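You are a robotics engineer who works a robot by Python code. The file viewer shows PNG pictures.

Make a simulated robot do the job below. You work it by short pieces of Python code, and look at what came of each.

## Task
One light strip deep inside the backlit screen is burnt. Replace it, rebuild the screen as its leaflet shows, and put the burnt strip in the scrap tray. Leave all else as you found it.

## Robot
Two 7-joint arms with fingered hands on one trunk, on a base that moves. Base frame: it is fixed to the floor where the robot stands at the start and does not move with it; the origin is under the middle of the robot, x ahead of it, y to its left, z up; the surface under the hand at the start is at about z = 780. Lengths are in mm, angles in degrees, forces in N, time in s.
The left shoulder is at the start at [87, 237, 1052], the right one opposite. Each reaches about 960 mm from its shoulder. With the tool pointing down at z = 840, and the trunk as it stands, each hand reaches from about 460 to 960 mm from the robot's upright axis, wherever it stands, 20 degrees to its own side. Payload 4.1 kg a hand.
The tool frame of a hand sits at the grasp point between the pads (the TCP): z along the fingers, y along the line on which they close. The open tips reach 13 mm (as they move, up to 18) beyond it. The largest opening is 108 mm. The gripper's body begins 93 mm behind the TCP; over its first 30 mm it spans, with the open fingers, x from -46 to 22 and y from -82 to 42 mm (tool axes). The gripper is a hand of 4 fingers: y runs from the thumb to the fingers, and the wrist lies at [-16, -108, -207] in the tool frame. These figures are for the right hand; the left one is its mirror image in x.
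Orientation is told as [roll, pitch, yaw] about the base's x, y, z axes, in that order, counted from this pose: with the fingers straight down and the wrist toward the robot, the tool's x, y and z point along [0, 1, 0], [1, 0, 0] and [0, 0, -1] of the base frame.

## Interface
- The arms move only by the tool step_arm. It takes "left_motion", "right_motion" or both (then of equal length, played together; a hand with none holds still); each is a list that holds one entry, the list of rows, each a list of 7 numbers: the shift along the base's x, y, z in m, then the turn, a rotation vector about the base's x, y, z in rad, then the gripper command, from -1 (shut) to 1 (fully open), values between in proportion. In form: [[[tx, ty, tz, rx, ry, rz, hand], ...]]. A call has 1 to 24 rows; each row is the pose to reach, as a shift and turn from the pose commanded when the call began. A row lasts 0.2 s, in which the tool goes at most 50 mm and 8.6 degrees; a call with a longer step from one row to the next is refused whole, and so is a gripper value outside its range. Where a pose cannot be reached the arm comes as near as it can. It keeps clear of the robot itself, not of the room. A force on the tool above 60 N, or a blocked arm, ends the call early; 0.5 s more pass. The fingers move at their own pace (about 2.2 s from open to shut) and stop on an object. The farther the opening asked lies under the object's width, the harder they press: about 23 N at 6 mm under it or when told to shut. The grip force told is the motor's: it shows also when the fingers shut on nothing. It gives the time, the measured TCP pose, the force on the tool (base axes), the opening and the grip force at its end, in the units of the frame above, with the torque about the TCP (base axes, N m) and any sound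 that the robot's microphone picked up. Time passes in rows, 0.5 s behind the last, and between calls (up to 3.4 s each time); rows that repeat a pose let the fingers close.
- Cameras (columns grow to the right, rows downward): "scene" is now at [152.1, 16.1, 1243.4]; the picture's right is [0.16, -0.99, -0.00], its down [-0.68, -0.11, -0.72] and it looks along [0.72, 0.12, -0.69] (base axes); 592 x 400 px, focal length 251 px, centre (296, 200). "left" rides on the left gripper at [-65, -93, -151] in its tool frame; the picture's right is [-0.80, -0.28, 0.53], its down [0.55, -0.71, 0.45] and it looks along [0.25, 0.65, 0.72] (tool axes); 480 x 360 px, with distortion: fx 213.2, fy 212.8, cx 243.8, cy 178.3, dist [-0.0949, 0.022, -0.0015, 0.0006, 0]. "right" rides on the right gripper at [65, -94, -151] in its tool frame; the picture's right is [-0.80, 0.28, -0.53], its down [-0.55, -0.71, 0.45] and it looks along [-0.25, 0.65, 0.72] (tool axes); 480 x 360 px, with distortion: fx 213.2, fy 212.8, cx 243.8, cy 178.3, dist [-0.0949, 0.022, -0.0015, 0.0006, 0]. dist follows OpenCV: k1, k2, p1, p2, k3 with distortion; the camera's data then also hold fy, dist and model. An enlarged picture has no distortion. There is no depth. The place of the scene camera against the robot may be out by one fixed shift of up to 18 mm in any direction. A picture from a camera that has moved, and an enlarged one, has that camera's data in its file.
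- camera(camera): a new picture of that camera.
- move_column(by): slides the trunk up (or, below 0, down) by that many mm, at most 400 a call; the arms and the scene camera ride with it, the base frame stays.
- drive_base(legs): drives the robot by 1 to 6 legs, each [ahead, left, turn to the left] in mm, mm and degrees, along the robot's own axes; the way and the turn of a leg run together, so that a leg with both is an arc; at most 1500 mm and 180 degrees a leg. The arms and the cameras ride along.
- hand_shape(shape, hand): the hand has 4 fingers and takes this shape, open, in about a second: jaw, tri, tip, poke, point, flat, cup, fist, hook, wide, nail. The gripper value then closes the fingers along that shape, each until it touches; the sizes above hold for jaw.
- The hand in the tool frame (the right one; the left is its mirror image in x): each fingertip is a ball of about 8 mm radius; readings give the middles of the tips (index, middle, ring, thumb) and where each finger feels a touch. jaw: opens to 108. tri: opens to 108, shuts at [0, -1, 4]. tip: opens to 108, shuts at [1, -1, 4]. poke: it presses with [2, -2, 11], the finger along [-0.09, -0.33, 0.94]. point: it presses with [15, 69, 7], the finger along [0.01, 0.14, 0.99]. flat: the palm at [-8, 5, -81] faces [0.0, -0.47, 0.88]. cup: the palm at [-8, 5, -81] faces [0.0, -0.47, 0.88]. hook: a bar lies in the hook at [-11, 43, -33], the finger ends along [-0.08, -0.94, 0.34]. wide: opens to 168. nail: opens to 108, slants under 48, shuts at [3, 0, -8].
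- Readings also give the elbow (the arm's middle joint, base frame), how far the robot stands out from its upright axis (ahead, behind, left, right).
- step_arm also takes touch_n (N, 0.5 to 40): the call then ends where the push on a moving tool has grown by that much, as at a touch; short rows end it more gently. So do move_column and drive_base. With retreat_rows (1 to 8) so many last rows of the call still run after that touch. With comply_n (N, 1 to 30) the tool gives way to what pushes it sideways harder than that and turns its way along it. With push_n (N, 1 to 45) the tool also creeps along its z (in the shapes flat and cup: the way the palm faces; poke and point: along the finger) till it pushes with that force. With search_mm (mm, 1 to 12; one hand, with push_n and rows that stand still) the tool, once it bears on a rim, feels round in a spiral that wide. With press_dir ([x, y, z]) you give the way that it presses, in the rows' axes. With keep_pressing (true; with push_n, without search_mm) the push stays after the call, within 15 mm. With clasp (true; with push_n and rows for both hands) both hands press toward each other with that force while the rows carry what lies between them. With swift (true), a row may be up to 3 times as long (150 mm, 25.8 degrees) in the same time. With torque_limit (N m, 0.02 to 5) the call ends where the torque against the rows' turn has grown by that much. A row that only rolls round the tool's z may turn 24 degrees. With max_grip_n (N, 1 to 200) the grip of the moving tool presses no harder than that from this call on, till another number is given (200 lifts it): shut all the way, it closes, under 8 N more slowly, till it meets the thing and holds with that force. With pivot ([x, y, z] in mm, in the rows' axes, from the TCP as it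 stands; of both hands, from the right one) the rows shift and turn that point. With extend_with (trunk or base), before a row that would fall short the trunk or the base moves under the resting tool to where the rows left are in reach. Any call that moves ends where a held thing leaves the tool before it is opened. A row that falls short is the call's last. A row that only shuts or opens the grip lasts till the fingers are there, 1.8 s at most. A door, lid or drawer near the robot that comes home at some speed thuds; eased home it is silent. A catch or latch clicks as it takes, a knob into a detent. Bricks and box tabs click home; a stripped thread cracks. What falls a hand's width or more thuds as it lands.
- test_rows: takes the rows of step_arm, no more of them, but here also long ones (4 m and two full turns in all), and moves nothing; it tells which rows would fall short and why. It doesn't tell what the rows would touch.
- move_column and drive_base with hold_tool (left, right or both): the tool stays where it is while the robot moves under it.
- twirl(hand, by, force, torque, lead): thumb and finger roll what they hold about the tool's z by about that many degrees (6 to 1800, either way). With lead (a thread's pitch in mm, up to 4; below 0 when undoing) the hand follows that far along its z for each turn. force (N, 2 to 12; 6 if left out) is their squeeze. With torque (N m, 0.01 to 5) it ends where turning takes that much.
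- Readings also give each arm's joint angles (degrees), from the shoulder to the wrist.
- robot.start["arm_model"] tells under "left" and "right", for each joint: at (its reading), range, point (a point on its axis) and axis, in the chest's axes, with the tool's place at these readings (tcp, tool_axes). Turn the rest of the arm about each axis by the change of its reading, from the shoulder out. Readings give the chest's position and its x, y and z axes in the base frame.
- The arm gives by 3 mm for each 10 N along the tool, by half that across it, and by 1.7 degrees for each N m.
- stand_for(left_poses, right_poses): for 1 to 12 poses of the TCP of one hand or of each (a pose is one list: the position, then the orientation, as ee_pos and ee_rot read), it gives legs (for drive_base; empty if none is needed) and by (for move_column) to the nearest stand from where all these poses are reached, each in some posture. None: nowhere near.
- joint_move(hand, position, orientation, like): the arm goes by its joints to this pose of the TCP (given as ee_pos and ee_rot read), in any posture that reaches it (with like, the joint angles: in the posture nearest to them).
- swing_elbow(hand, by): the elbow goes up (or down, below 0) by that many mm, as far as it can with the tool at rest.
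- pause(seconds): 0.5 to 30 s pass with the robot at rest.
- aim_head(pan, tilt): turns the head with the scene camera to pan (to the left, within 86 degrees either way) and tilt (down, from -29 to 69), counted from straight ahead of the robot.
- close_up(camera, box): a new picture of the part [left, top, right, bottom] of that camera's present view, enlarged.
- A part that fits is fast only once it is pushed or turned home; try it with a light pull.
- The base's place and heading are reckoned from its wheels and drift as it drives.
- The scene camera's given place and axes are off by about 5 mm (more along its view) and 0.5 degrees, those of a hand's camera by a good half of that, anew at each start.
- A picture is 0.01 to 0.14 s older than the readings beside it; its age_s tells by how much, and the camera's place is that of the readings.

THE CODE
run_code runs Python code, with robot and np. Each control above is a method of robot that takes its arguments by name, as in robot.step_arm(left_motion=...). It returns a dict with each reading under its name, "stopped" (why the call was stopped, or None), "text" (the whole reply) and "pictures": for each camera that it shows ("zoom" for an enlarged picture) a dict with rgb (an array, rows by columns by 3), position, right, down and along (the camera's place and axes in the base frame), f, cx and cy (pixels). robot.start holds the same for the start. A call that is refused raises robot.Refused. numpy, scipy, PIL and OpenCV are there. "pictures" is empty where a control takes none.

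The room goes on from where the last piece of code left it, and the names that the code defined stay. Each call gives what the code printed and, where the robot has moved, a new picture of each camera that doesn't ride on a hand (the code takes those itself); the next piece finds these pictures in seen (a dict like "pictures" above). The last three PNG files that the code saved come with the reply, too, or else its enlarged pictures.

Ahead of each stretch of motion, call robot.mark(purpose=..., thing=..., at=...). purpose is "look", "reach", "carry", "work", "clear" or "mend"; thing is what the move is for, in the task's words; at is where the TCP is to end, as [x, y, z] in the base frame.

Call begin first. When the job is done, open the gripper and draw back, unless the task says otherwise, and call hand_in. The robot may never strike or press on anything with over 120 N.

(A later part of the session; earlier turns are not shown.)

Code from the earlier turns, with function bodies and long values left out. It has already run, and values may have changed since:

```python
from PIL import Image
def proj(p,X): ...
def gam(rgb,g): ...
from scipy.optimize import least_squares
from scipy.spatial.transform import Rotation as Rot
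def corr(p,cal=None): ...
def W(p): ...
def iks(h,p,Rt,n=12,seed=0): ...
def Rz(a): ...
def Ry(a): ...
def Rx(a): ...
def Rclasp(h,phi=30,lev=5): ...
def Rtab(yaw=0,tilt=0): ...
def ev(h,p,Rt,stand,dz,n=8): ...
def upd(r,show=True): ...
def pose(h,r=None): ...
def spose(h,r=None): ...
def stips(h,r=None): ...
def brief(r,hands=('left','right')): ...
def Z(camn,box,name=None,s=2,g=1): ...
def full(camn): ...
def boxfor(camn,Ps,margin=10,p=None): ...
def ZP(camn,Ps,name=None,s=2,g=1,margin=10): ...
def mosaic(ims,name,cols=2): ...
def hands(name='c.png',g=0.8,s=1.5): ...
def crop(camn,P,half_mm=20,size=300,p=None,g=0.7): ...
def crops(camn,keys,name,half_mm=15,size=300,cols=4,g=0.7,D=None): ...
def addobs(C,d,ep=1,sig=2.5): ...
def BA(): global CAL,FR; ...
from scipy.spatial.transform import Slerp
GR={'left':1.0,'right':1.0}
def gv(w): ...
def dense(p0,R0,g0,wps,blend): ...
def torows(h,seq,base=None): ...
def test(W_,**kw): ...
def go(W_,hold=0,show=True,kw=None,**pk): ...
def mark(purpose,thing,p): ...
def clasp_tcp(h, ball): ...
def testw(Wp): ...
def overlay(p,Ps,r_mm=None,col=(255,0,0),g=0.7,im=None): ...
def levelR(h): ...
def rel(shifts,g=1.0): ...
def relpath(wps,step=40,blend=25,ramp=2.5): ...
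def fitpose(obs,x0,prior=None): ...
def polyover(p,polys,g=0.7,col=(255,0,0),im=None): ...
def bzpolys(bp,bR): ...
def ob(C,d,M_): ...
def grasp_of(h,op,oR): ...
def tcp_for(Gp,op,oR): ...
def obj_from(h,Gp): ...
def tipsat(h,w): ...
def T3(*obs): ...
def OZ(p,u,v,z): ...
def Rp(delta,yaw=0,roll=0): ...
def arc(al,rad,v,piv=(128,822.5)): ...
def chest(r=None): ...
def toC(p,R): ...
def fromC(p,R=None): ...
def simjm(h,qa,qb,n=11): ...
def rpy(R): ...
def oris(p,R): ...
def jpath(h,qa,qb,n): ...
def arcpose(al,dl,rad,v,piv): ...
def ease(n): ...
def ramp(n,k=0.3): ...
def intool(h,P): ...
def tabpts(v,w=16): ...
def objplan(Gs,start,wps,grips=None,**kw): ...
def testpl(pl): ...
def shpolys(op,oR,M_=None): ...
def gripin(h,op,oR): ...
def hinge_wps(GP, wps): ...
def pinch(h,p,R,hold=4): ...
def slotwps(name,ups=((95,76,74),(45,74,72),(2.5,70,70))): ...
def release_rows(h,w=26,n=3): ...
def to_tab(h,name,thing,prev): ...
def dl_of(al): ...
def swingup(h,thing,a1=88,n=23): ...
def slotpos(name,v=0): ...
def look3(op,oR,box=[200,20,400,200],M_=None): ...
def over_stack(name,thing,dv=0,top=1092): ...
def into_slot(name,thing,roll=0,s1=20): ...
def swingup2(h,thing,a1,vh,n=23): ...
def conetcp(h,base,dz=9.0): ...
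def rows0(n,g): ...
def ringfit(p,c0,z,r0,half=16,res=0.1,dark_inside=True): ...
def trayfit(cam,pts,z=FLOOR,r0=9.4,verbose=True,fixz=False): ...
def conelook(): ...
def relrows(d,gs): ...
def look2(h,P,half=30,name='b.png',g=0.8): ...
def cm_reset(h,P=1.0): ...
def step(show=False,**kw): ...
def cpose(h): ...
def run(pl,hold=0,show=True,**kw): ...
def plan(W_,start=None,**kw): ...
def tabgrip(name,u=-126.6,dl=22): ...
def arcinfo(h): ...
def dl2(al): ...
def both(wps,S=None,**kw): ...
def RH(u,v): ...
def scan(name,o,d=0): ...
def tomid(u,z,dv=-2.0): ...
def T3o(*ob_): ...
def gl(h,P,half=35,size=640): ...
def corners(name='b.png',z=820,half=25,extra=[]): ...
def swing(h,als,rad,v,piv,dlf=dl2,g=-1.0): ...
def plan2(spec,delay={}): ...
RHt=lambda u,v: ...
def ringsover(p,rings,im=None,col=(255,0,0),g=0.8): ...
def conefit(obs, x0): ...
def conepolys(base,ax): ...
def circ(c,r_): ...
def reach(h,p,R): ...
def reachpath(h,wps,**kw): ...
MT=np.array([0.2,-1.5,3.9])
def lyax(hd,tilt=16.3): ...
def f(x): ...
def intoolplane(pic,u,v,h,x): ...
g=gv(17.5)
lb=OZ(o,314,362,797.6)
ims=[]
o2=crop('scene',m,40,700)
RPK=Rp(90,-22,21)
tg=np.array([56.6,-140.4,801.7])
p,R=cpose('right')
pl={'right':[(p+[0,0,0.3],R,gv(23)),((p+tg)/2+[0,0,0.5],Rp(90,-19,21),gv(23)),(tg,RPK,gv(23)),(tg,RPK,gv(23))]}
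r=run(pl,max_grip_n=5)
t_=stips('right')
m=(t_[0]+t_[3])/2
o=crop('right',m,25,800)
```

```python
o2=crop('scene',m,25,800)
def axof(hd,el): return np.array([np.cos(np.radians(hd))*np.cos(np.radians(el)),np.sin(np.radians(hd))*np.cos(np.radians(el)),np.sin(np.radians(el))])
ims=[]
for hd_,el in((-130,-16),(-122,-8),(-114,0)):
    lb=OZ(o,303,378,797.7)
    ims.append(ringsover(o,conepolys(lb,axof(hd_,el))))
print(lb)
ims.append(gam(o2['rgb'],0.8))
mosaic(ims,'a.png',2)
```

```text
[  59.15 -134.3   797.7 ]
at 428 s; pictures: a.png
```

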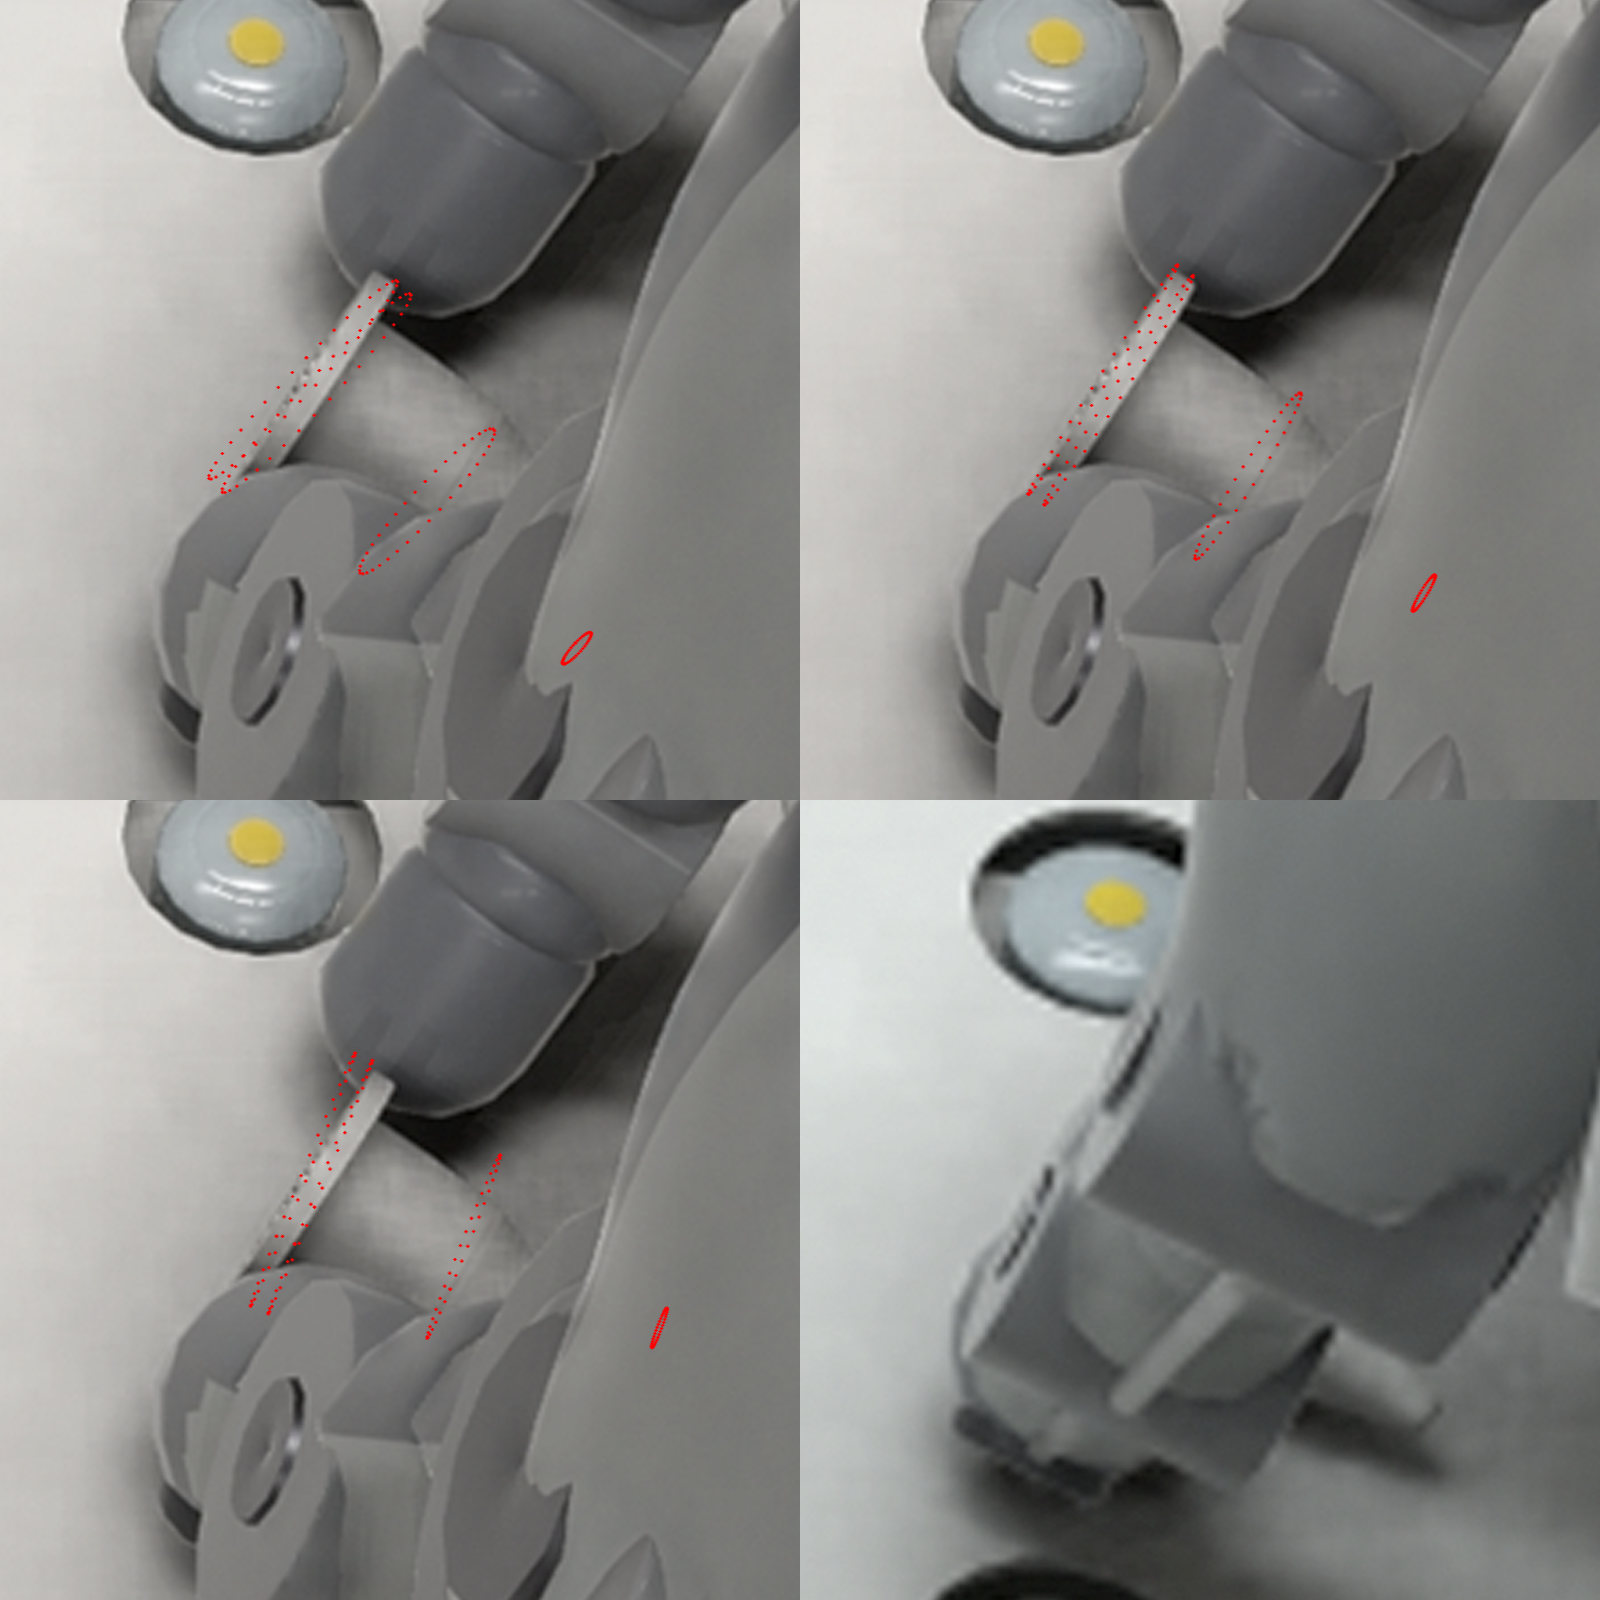

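```python
RPK=Rp(90,-32,21)
p,R=cpose('right')
tg=np.array([56.6,-139.6,806.5])
pl={'right':[(p+[0,0,1.0],R,gv(29)),(p+[0,0,3],R,gv(29)),((p+tg)/2+[0,0,2],Rp(90,-27,21),gv(29)),(tg,RPK,gv(29)),(tg,RPK,gv(29))]}
r=run(pl,max_grip_n=200)
t_=stips('right');m=(t_[0]+t_[3])/2;print(t_[[0,3]],m,r['right_fingertips'],r['right_opening'])
o=crop('right',np.array([56,-140,797.]),25,800);o2=crop('scene',np.array([56,-140,797.]),25,800);mosaic([overlay(o,[m]),gam(o2['rgb'],0.8)],'a.png',2)
```

```text
t 429.5 stopped: None
  right S [  58.27 -140.17  806.5 ] F [-0.32  0.31  0.  ] T [-0.02, 0.02, 0.01] open 28.0 grip 0.1 q [52, 29, -72, 98, 15, -81, 121]
   right joints allow a turn about the tool's z of [80.0, -360.0]
   err right [ 1.67 -0.57  0.  ] cmd err [ 0.46 -0.16  0.  ] [0.17, -0.11, -0.06]
[[  77.35 -150.59  803.14]
 [  38.73 -128.03  803.68]] [  58.04 -139.31  803.41] [[0.0, 21.7, 3.6], [-9.2, -3.5, -51.2], [-27.8, -8.8, -59.9], [-1.1, -23.0, 2.6]] 28.0
at 429 s; pictures: scene, a.png
```

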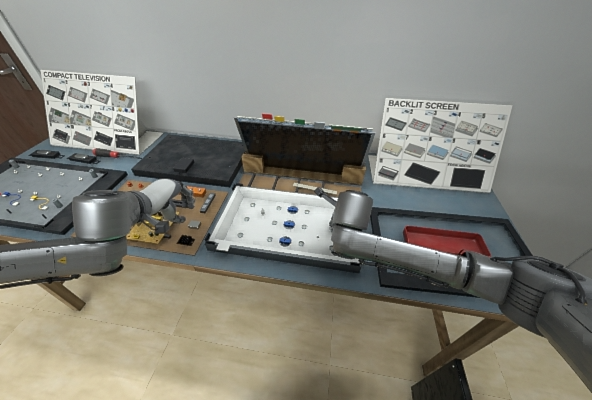

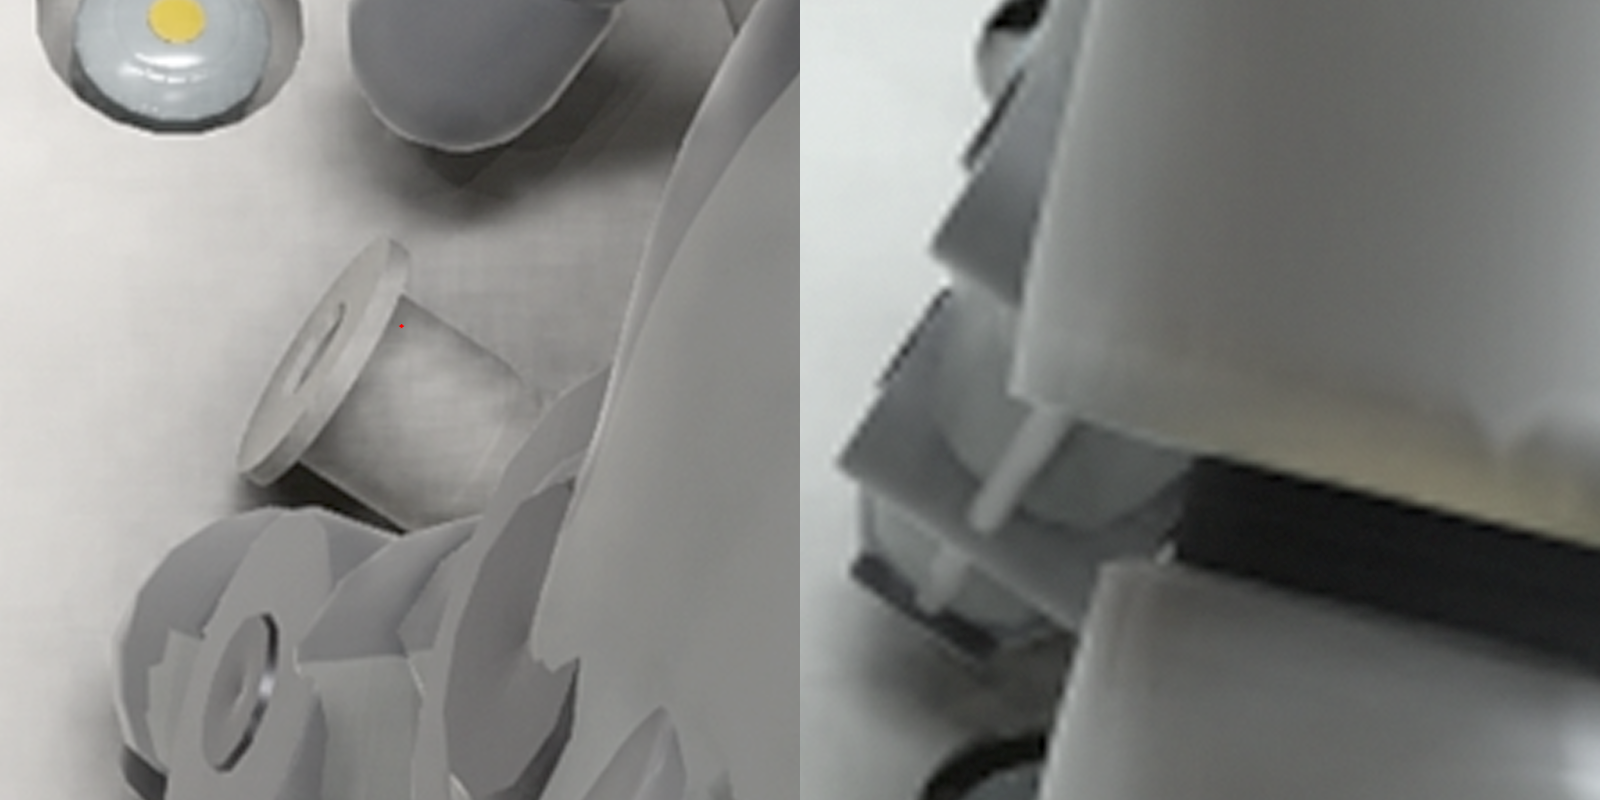

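```python
lb=OZ(o,314,353,797.6);print(lb)
mosaic([ringsover(o,conepolys(lb,lyax(h_))) for h_ in(-126,-132)],'a.png',2)
for yaw in(-15,-5,0,10):
    R1=Rp(90,yaw,-61);e=np.array([56,-108,799.])-R1@MT
    print(yaw,reachpath('right',[(np.array([56,-130,812.]),Rp(90,(yaw-36)/2,-20),0),(e,R1,0)]),'cam',e+R1@np.array([82,-94,-156.]))
```

```text
[  59.73 -135.19  797.6 ]
-15 (13, 'right hand would fall short: row 12, 13 (row 12: the arm is stretched; short by 4.0 mm and 6.0 degrees; the last pose is in reach with the trunk moved by -100.0 mm; with extend_with the robot looks for a place from which the rows are in reach)') cam [ 13.11  89.33 804.98]
-5 (13, 'every row is in reach') cam [-20.5   78.89 804.98]
0 (14, 'every row is in reach') cam [-36.5   71.51 804.98]
10 (14, 'every row is in reach') cam [-66.27  52.72 804.98]
at 429 s; pictures: scene, a.png
```

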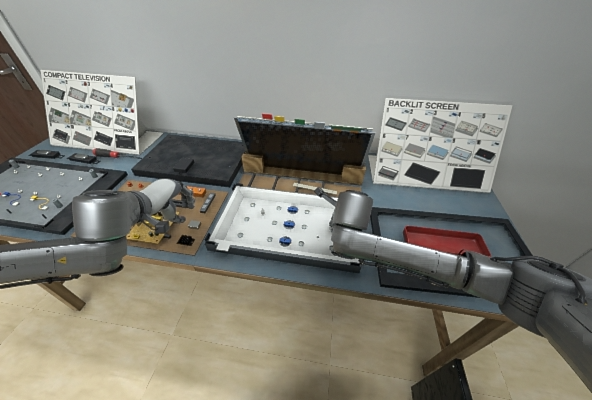

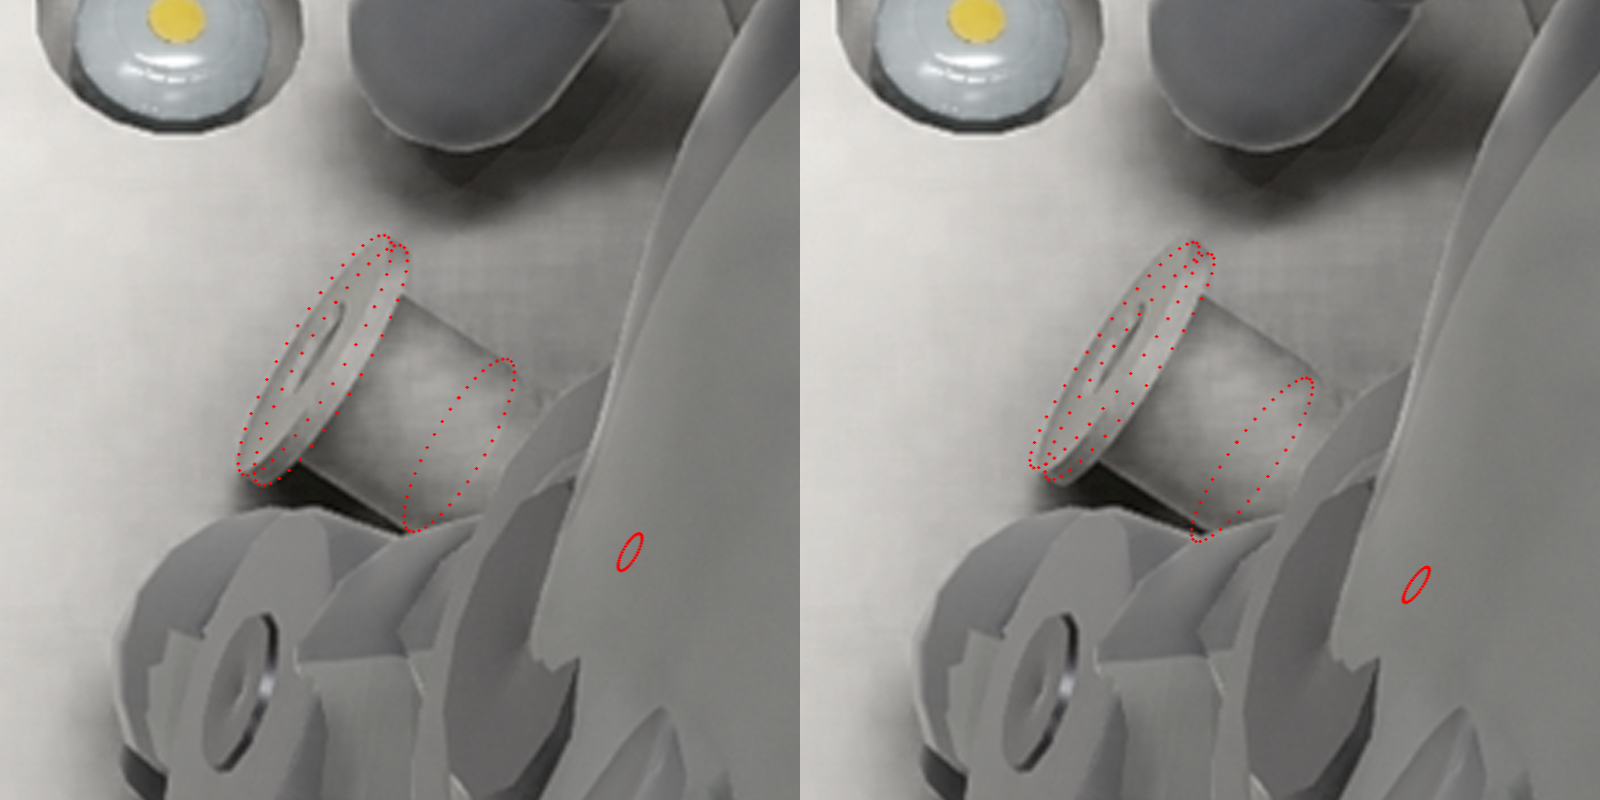

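```python
RPK=Rp(90,-38,21)
bm=np.array([57.2,-138.8,797.9]);tg=bm-RPK@np.array([-0.3,-0.6,3.5])
mark('mend','spacer cone',tg)
p,R=cpose('right')
pl={'right':[(p+(tg-p)*0.35,Rp(90,-35,21),gv(24)),(p+(tg-p)*0.7,RPK,gv(23)),(tg,RPK,gv(23)),(tg,RPK,gv(23))]}
r=run(pl)
t_=stips('right');m=(t_[0]+t_[3])/2;print(t_[[0,3]],m,r['right_fingertips'],r['right_opening'])
F=np.array(r['right_force'])
if not r['stopped'] and np.linalg.norm(m[:2]-bm[:2])<1.6 and abs(m[2]-bm[2])<1.3 and np.linalg.norm(F)<4:
    r=step(True,right_motion=rows0(1,-1),max_grip_n=5)
    t_=stips('right');m=(t_[0]+t_[3])/2;print(t_[[0,3]],m,r['right_fingertips'],r['right_opening'])
o=crop('right',np.array([56,-140,797.]),25,800);Image.fromarray(overlay(o,[m])).save('a.png')
```

```text
t 430.7 stopped: None
  right S [  58.13 -138.97  802.1 ] F [-0.37 -1.14  0.3 ] T [0.01, 0.04, -0.02] open 19.0 grip 1.9 q [51, 27, -72, 96, 14, -86, 125]
   right_touch [None, None, None, [-6.0, -13.6, 10.7]]
   right joints allow a turn about the tool's z of [80.0, -360.0]
   err right [1.06 0.97 0.82] cmd err [0.27 0.24 0.21] [0.08, -0.06, 0.24]
[[  69.82 -145.11  799.45]
 [  48.25 -130.17  798.91]] [  59.04 -137.64  799.18] [[1.2, 13.0, 3.3], [-8.7, -4.2, -58.3], [-27.2, -7.2, -66.5], [-0.3, -13.2, 3.3]] 19.0
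at 431 s; pictures: scene, a.png
```

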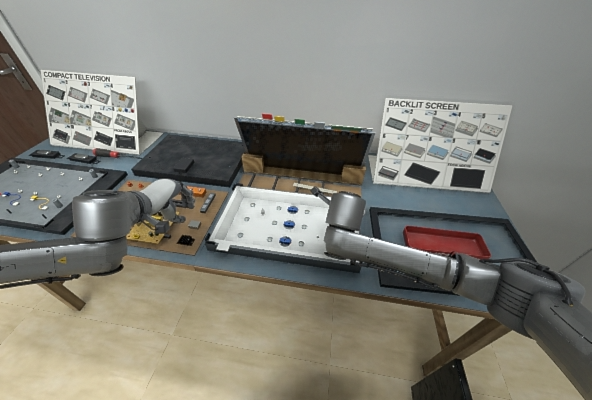

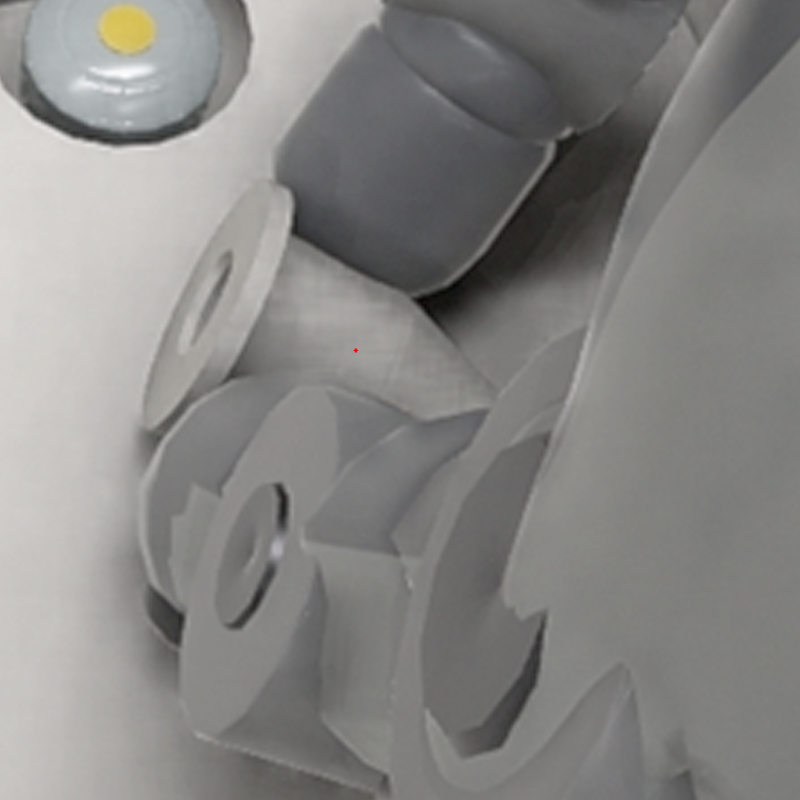

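```python
p,R=cpose('right')
RN=Rp(90,-37,0)
hov=np.array([59.5,-137,832.])
pl={'right':[(p+[0,0,0.8],R,gv(28)),(p+[0,0,3],R,gv(28))]};GR['right']=gv(28)
pl['right']+=plan({'right':[(p+[0,0,18],Rp(90,-37,16),gv(28)),(hov,RN,gv(28))]},start={'right':(p+[0,0,3],R)},step=14,astep=7,blend=6,ramp=1.5)['right']
mark('mend','spacer cone',hov)
r=run(pl,max_grip_n=200)
if not r['stopped']:
    r=upd(robot.hand_shape(shape='nail',hand='right'));GR['right']=1.0
    print(r['right_fingertips'])
    o=crop('right',np.array([59,-137,797.]),25,800);Image.fromarray(gam(o['rgb'],0.8)).save('a.png')
```

```text
t 433.1 stopped: None
  right S [  59.5  -136.68  832.6 ] F [-0.22 -0.35  0.5 ] T [0.03, -0.04, 0.0] open 28.3 grip 0.0 q [62, 20, -72, 88, 30, -101, 112]
   right joints allow a turn about the tool's z of [80.0, -100.0]
   err right [0.   0.32 0.6 ] cmd err [0.   0.15 0.27] [-0.14, -0.02, -0.16]
t 434.0 stopped: None
  left S [-71.26 265.5  898.1 ] F [ 0.3  -1.04  0.8 ] T [-0.0, -0.01, 0.0] open 24.8 grip 0.2 q [15, 83, -47, 130, 2, -48, 87]
  right S [  59.72 -136.65  832.5 ] F [0.91 0.23 0.8 ] T [-0.02, -0.03, 0.0] open 104.8 grip 0.0 q [62, 20, -72, 88, 30, -101, 112]
[[0.2, 60.3, 3.4], [-9.9, -4.5, -50.9], [-26.7, -8.3, -59.2], [-7.1, -60.5, 2.6]]
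at 434 s; pictures: scene, a.png
```

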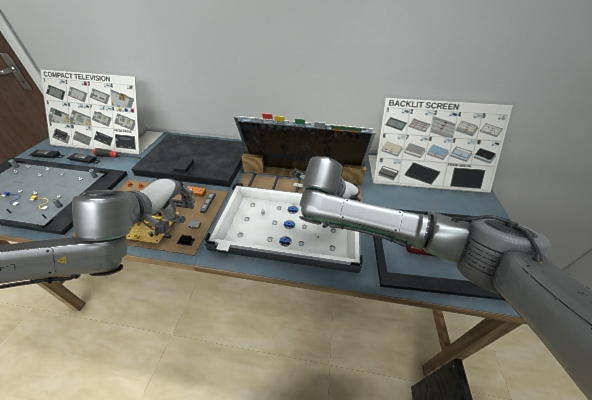

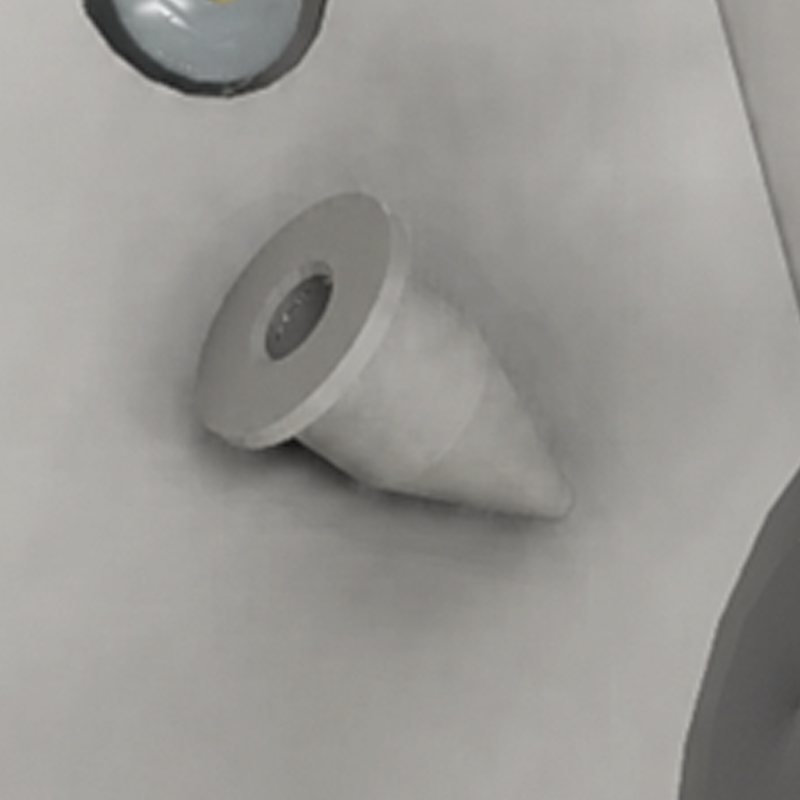

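```python
bias=-1.4*RN[:,0]
lb=OZ(o,293,312,797.6)+bias;lt=OZ(o,553,497,790.9)+bias;hd_=np.degrees(np.arctan2(*(lt-lb)[[1,0]]));print(lb,lt,np.linalg.norm(lt-lb),hd_)
L2=(lb,lyax(hd_));gp=lb+lyax(hd_)*7.5;print(gp)
RN=Rp(90,hd_+90,0)
tg=np.r_[gp[:2],795.0]-RN@np.array([1.0,-0.5,0])
p,R=cpose('right');n=9
sl=Slerp([0,1],Rot.from_matrix([R,RN]))
pl={'right':[(p+(tg-p)*k,sl(k).as_matrix(),gv(24)) for k in ramp(n,0.45)]}
mark('mend','spacer cone',tg)
r=run(pl,hold=1)
t_=stips('right');m=(t_[0]+t_[3])/2;print(t_[[0,3]],m,r['right_fingertips'],r['right_opening'])
o=crop('right',gp,25,800);Image.fromarray(overlay(o,[m],im=ringsover(o,conepolys(lb-bias,L2[1])))).save('a.png')
```

```text
[  64.43 -131.73  797.6 ] [  51.4 -151.2  790.9] 24.35912363352206 -123.78432628574095
[  60.42 -137.72  795.49]
t 436.4 stopped: None
  right S [  61.08 -139.29  796.1 ] F [-0.79  0.15 -0.2 ] T [-0.02, 0.01, -0.01] open 23.9 grip 0.0 q [60, 20, -75, 85, 28, -96, 110]
   right joints allow a turn about the tool's z of [70.0, -90.0]
   err right [ 0.79 -0.46  1.1 ] cmd err [ 0.27 -0.16  0.37] [-0.08, 0.06, -0.27]
[[  78.45 -147.88  804.4 ]
 [  44.85 -128.3   805.5 ]] [  61.65 -138.09  804.95] [[2.6, 19.2, -8.3], [-9.3, -3.9, -51.1], [-26.7, -8.3, -59.2], [0.0, -19.6, -9.4]] 23.9
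at 436 s; pictures: scene, a.png
```

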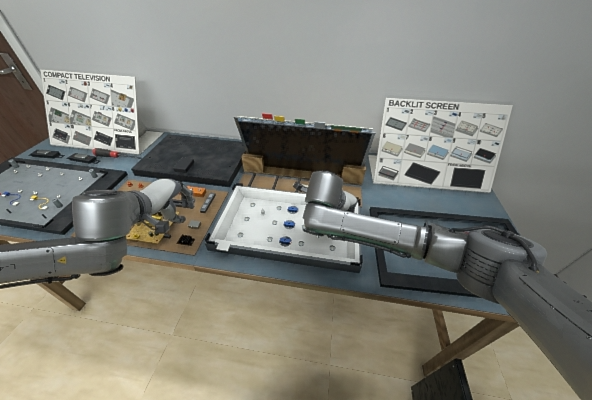

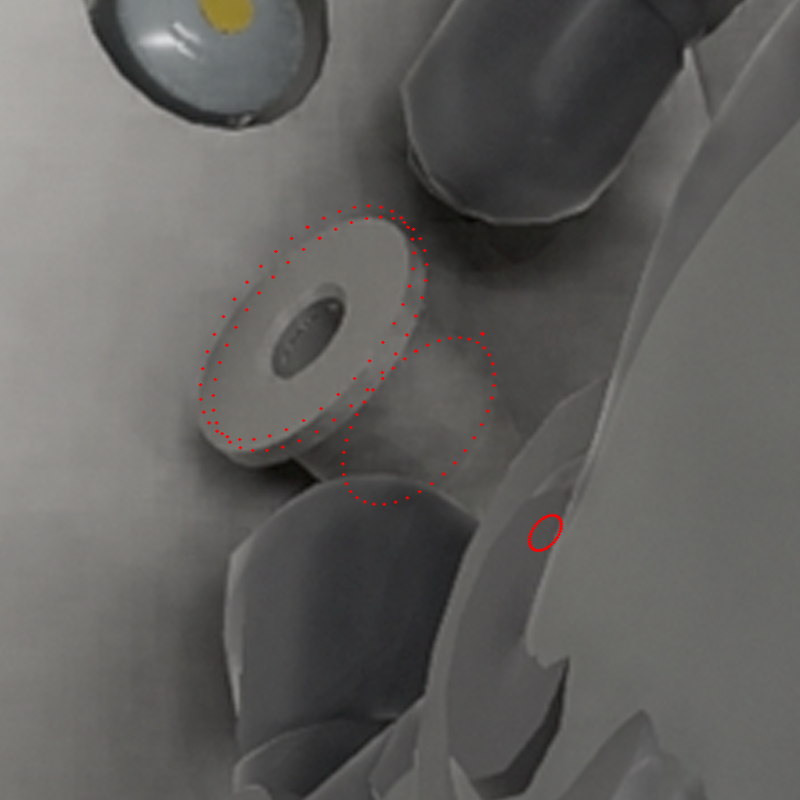

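```python
g=gv(24)
r=step(True,right_motion=rel([[-1.0,0.2,-2.5],[-1.4,0.3,-5.0],[-1.4,0.3,-5.5],[-1.4,0.3,-5.5]],g),push_n=3)
t_=stips('right');m=(t_[0]+t_[3])/2;print(t_[[0,3]],m,r['right_fingertips'])
if not r['stopped'] and np.linalg.norm(m[:2]-[59.9,-137.8])<2 and m[2]<799:
    r=step(True,right_motion=rows0(2,-1),push_n=3,max_grip_n=5)
    t_=stips('right');m=(t_[0]+t_[3])/2;print(t_[[0,3]],m,r['right_fingertips'])
o=crop('right',gp,25,800);Image.fromarray(overlay(o,[m])).save('a.png')
```

```text
t 437.4 stopped: None
  left S [-71.52 265.37 898.3 ] F [-0.2   1.01  0.7 ] T [0.0, -0.03, -0.01] open 24.8 grip 0.0 q [15, 83, -47, 130, 2, -48, 87]
  right S [  59.11 -138.55  789.6 ] F [-0.17 -1.84  3.5 ] T [-0.01, -0.09, -0.03] open 25.3 grip 0.0 q [59, 20, -75, 85, 27, -95, 110]
   right_touch [[5.7, 15.7, 0.2], None, None, [4.9, -16.3, -0.4]]
   right joints allow a turn about the tool's z of [70.0, -90.0]
[[  76.44 -147.15  797.96]
 [  42.87 -127.51  798.93]] [  59.66 -137.33  798.45] [[2.6, 19.2, -8.3], [-9.3, -3.9, -51.1], [-26.7, -8.3, -59.2], [0.0, -19.6, -9.4]]
t 438.3 stopped: None
  left S [-71.39 265.44 898.3 ] F [ 0.41 -0.03  0.1 ] T [0.01, 0.05, -0.02] open 24.8 grip 0.2 q [15, 83, -47, 130, 2, -48, 87]
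  right S [  58.69 -138.21  790.1 ] F [ 0.55 -0.91  3.3 ] T [-0.04, -0.03, 0.01] open 8.7 grip 5.2 q [59, 20, -75, 85, 27, -96, 110]
   left_mean force [-0.12, -0.29, -0.11]
   right_mean force [1.24, -0.78, 4.08]
   right_touch [[6.5, 8.6, -1.9], None, None, [2.9, -4.9, -7.7]]
   right joints allow a turn about the tool's z of [70.0, -90.0]
[[  71.29 -142.75  798.74]
 [  49.99 -129.26  799.15]] [  60.64 -136.    798.95] [[3.3, 13.0, -8.6], [-9.3, -3.9, -51.1], [-26.7, -8.3, -59.2], [2.5, -12.2, -9.1]]
at 438 s; pictures: scene, a.png
```

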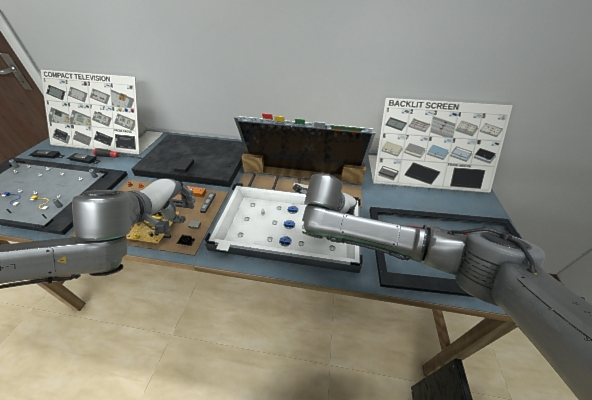

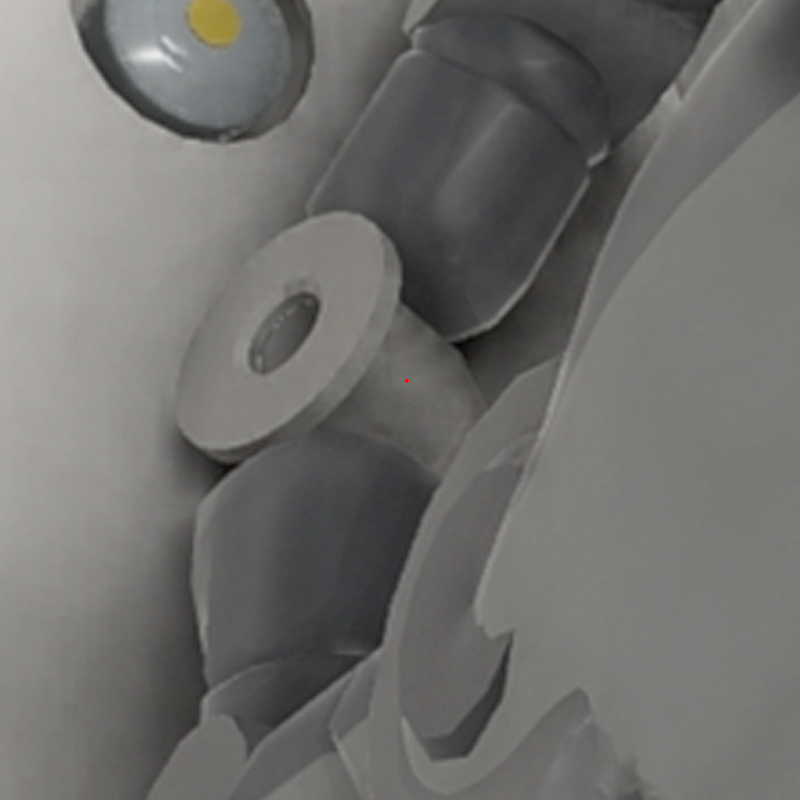

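```python
r=step(True,right_motion=rel([[0,0,3],[0,0,7],[0,0,7],[0,0,7]],-1.0),max_grip_n=6)
t_=stips('right');m=(t_[0]+t_[3])/2;print(t_[[0,3]],m,r['right_fingertips'])
o=crop('right',m,25,800);Image.fromarray(overlay(o,[m])).save('a.png')
```

```text
t 439.6 stopped: None
  left S [-71.26 265.5  898.2 ] F [-0.16  0.16  1.3 ] T [0.02, -0.02, -0.04] open 24.8 grip 0.0 q [15, 83, -47, 130, 2, -48, 87]
  right S [  58.16 -138.24  795.6 ] F [-0.15 -0.48 -0.2 ] T [-0.01, -0.01, 0.01] open 7.9 grip 5.8 q [60, 20, -74, 86, 28, -96, 110]
   left_mean force [0.0, -0.03, -0.12]
   right_mean force [0.09, -0.17, -0.08]
   right_touch [[3.0, 7.0, -7.2], None, None, [3.7, -4.9, -6.8]]
   right joints allow a turn about the tool's z of [80.0, -90.0]
[[  69.61 -142.37  803.89]
 [  49.99 -130.51  804.  ]] [  59.8  -136.44  803.95] [[3.0, 11.8, -8.3], [-8.6, -3.4, -62.0], [-27.3, -5.8, -69.8], [1.8, -11.1, -8.4]]
at 440 s; pictures: scene, a.png
```

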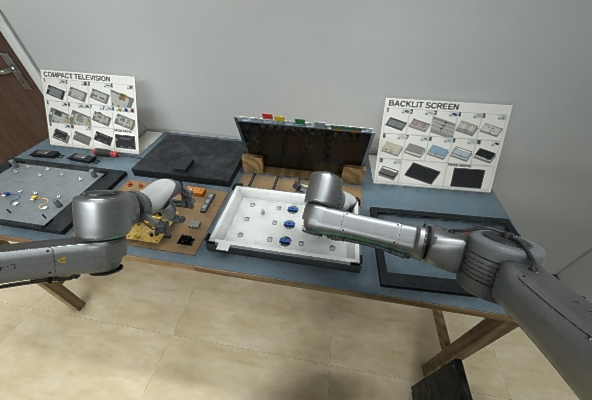

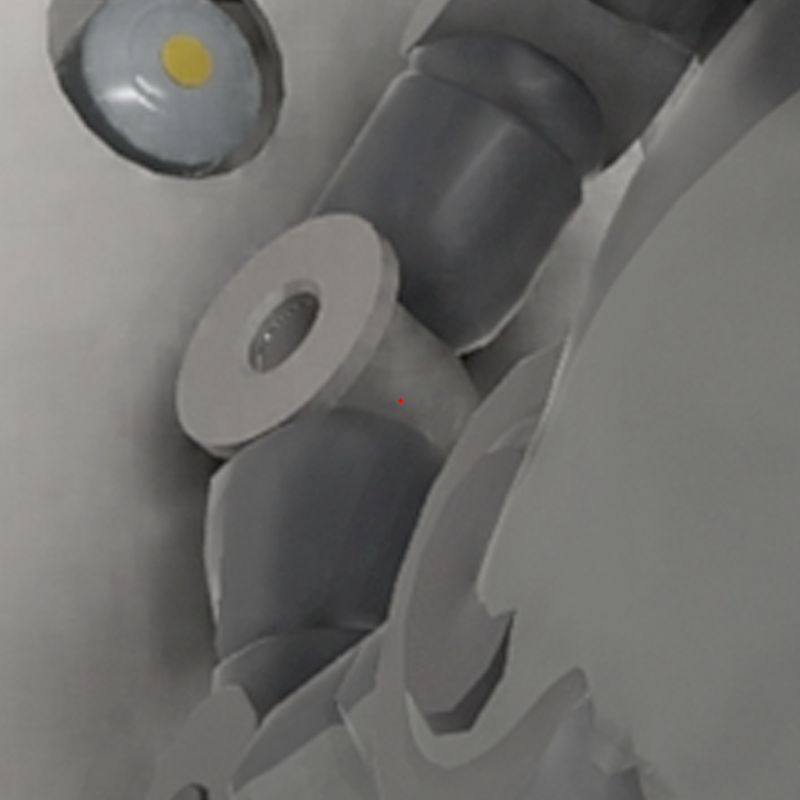

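```python
oA=o
r=upd(robot.pause(seconds=2.0))
t_=stips('right');m2=(t_[0]+t_[3])/2;print(r['right_fingertips'])
o=crop('right',m,25,800);mosaic([gam(oA['rgb'],0.7),gam(o['rgb'],0.7)],'a.png',2)
```

```text
t 441.6 stopped: None
  left S [-71.26 265.5  898.1 ] F [-0.92  0.09 -0.8 ] T [-0.02, -0.0, 0.0] open 24.8 grip 0.0 q [15, 83, -47, 130, 2, -48, 87]
  right S [  58.06 -138.21  795.5 ] F [-0.53 -0.67  1.  ] T [-0.01, 0.03, -0.03] open 8.8 grip 5.8 q [60, 20, -74, 86, 28, -96, 110]
   left_mean force [0.1, -0.07, -0.03]
   right_mean force [-0.12, -0.03, 0.09]
   right_touch [[2.6, 7.2, -7.4], None, None, [3.0, -4.4, -8.2]]
[[3.0, 11.8, -8.3], [-9.5, -2.9, -63.2], [-27.0, -5.2, -70.5], [1.8, -11.1, -8.4]]
at 442 s; pictures: scene, a.png
```

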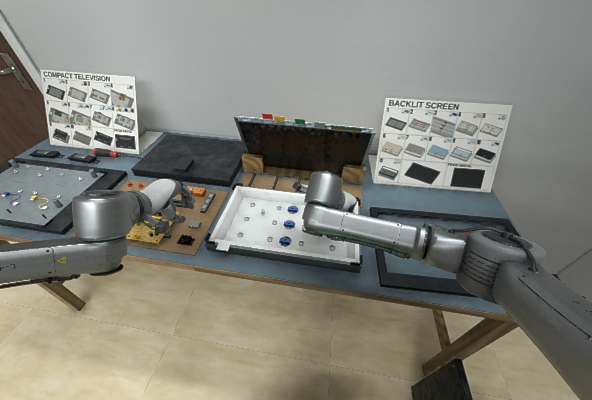

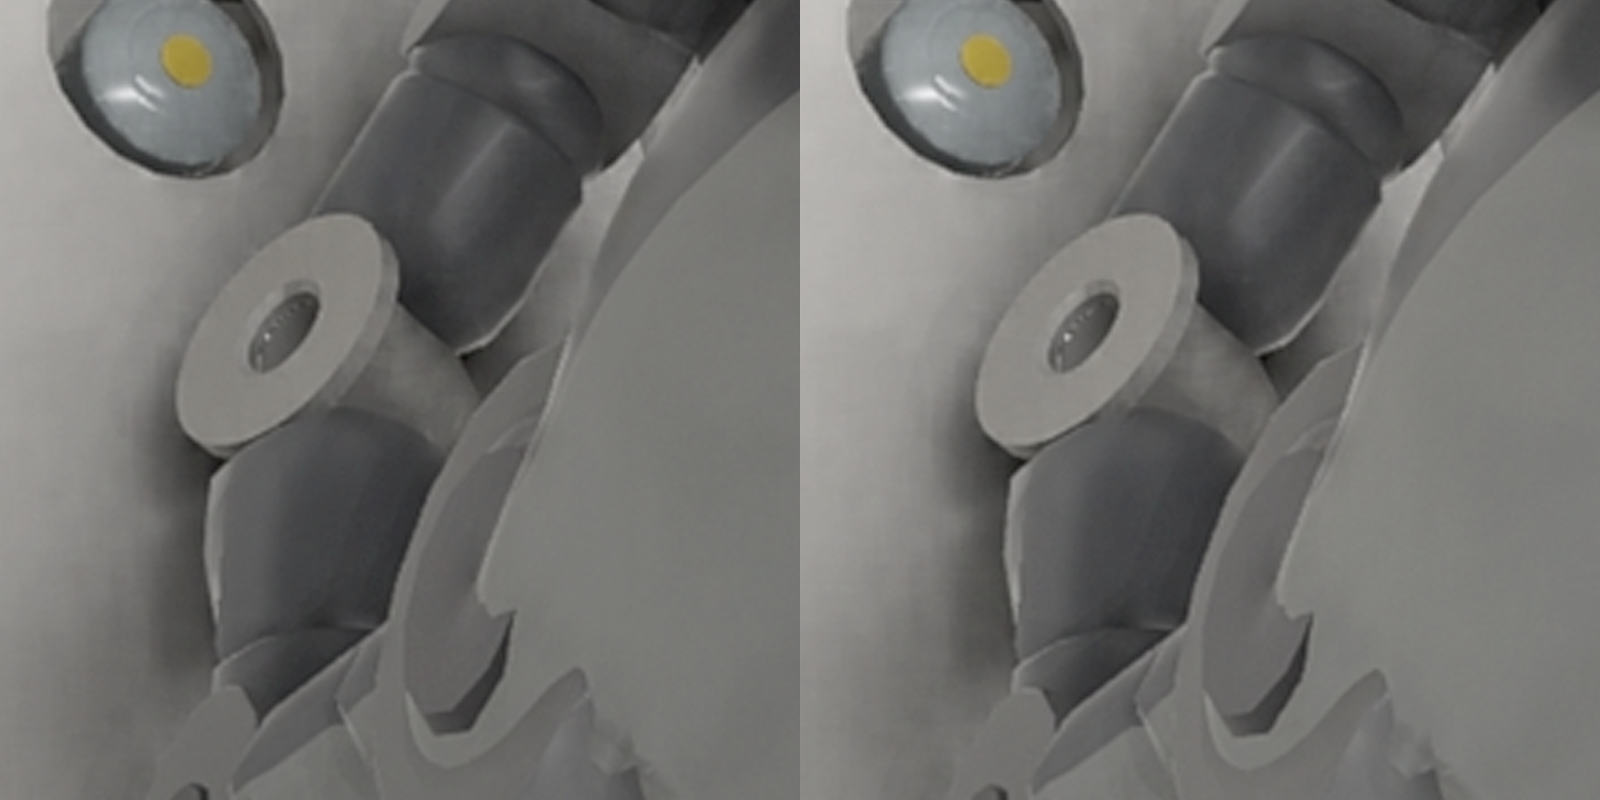

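```python
pr,Rr=spose('right')
def conefit(pic,pts,h,x0,fixy=None):
    # pts: image points on the base rim; x=(bx,by,bz,tilt,yaw) in tool axes
    p_,R_=spose(h);q=corr(pic);t=np.linspace(0,2*np.pi,361)
    def model(x):
        a=np.array([-np.cos(np.radians(x[3]))*np.cos(np.radians(x[4])),np.cos(np.radians(x[3]))*np.sin(np.radians(x[4])),np.sin(np.radians(x[3]))]);return x[:3],a
    def f(x):
        b_,a=model(x);e1=np.cross(a,[0,1,0]);e1/=np.linalg.norm(e1);e2=np.cross(a,e1)
        uv=proj(q,W(p_+(b_+8.5*(np.outer(np.cos(t),e1)+np.outer(np.sin(t),e2)))@R_.T))
        r_=[np.min(np.linalg.norm(uv-pt,axis=1)) for pt in pts]
        c=b_+a*6.5
        return r_+[(c[1]-fixy)*8]
    s=least_squares(f,x0);b_,a=model(s.x);print(np.round(s.x,1),np.round(s.fun,1));return b_,a
rim=[(330,212),(290,226),(245,260),(205,310),(180,365),(180,415),(205,443),(235,444),(280,420),(330,375),(368,320),(383,270),(370,228)]
bT,aT=conefit(o,rim,'right',[9,0,-8,18,0],0.3)
Image.fromarray(ringsover(o,conepolys(pr+Rr@bT,Rr@aT))).save('a.png')
print('base in tool (less camera bias)',bT-[1.4,0,0],aT,'height of base centre',(pr+Rr@bT)[2]-789.4)
```

```text
[11.9  0.2 -8.5 15.   2. ] [0.4 0.8 1.2 0.5 0.6 2.8 1.  0.7 1.9 1.  1.4 1.5 3.3 1.2]
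base in tool (less camera bias) [10.47  0.23 -8.47] [-0.97  0.03  0.26] height of base centre 14.552999629477199
at 442 s; pictures: a.png
```

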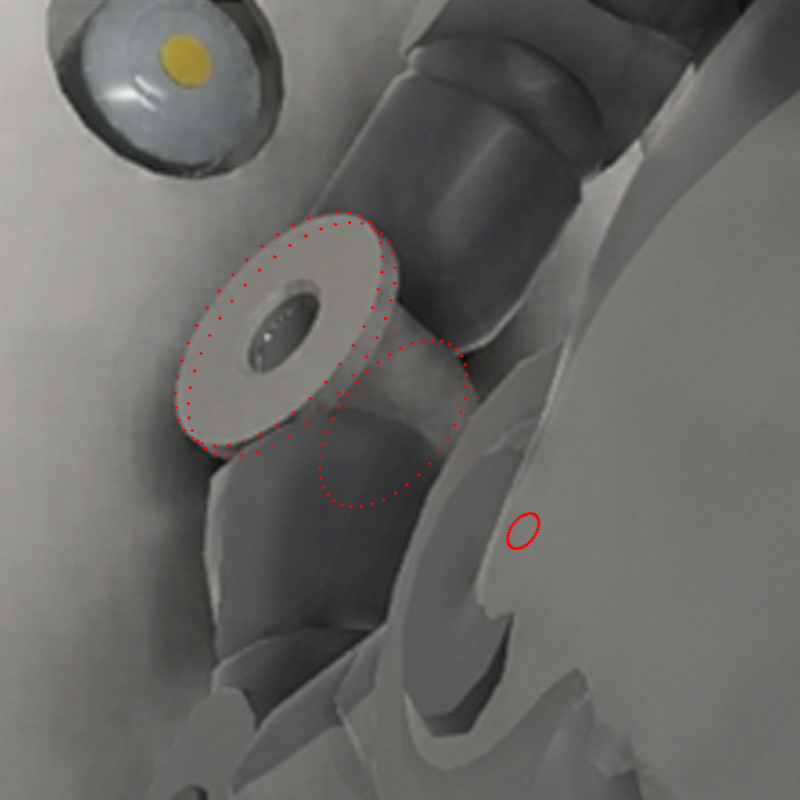

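```python
PV=np.array([2.8,0.3,-7.5])
p,R=cpose('right');pv0=p+R@PV;print(pv0)
RSU=Rp(90,4,-58);pv1=np.array([50,-120,789.4+16.5])
sl=Slerp([0,1],Rot.from_matrix([R,RSU]));n=17
ks=ramp(n,0.3);seq=[]
for k in ks:
    Rk=sl(k).as_matrix();pv=pv0+(pv1-pv0)*k+np.array([0,0,7*np.sin(np.pi*min(1,k*1.0))**0.7 if k<1 else 0]);seq.append((pv-Rk@PV,Rk,-1.0))
pl={'right':seq};print('cam',seq[-1][0]+RSU@np.array([82,-94,-156.]))
if testpl(pl):
    mark('mend','spacer cone',seq[-1][0])
    r=run(pl,hold=1)
    pr,Rr=spose('right');print('pivot',pr+Rr@PV,r['right_fingertips'])
    o=crop('right',pr+Rr@PV,25,800);Image.fromarray(ringsover(o,conepolys(pr+Rr@bT,Rr@aT))).save('a.png')
```

```text
[  60.25 -136.07  803.84]
cam [-55.78  40.92 817.43]
17 rows: every row is in reach
t 445.7 stopped: None
  right S [  49.36 -128.05  803.6 ] F [-0.45  0.25 -0.1 ] T [0.01, -0.0, 0.01] open 7.6 grip 5.9 q [73, 3, -104, 65, 33, -103, 66]
   right_touch [[2.8, 5.7, -6.4], None, None, [2.1, -5.2, -7.0]]
   right joints allow a turn about the tool's z of [40.0, -90.0]
   err right [-0.89 -0.21 -0.7 ] cmd err [-0.77 -0.18 -0.6 ] [0.19, 0.11, 0.14]
pivot [  49.09 -120.21  805.23] [[3.0, 11.8, -8.3], [-8.9, -2.7, -63.0], [-27.6, -3.9, -71.4], [1.8, -11.1, -8.4]]
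at 446 s; pictures: scene, a.png
```

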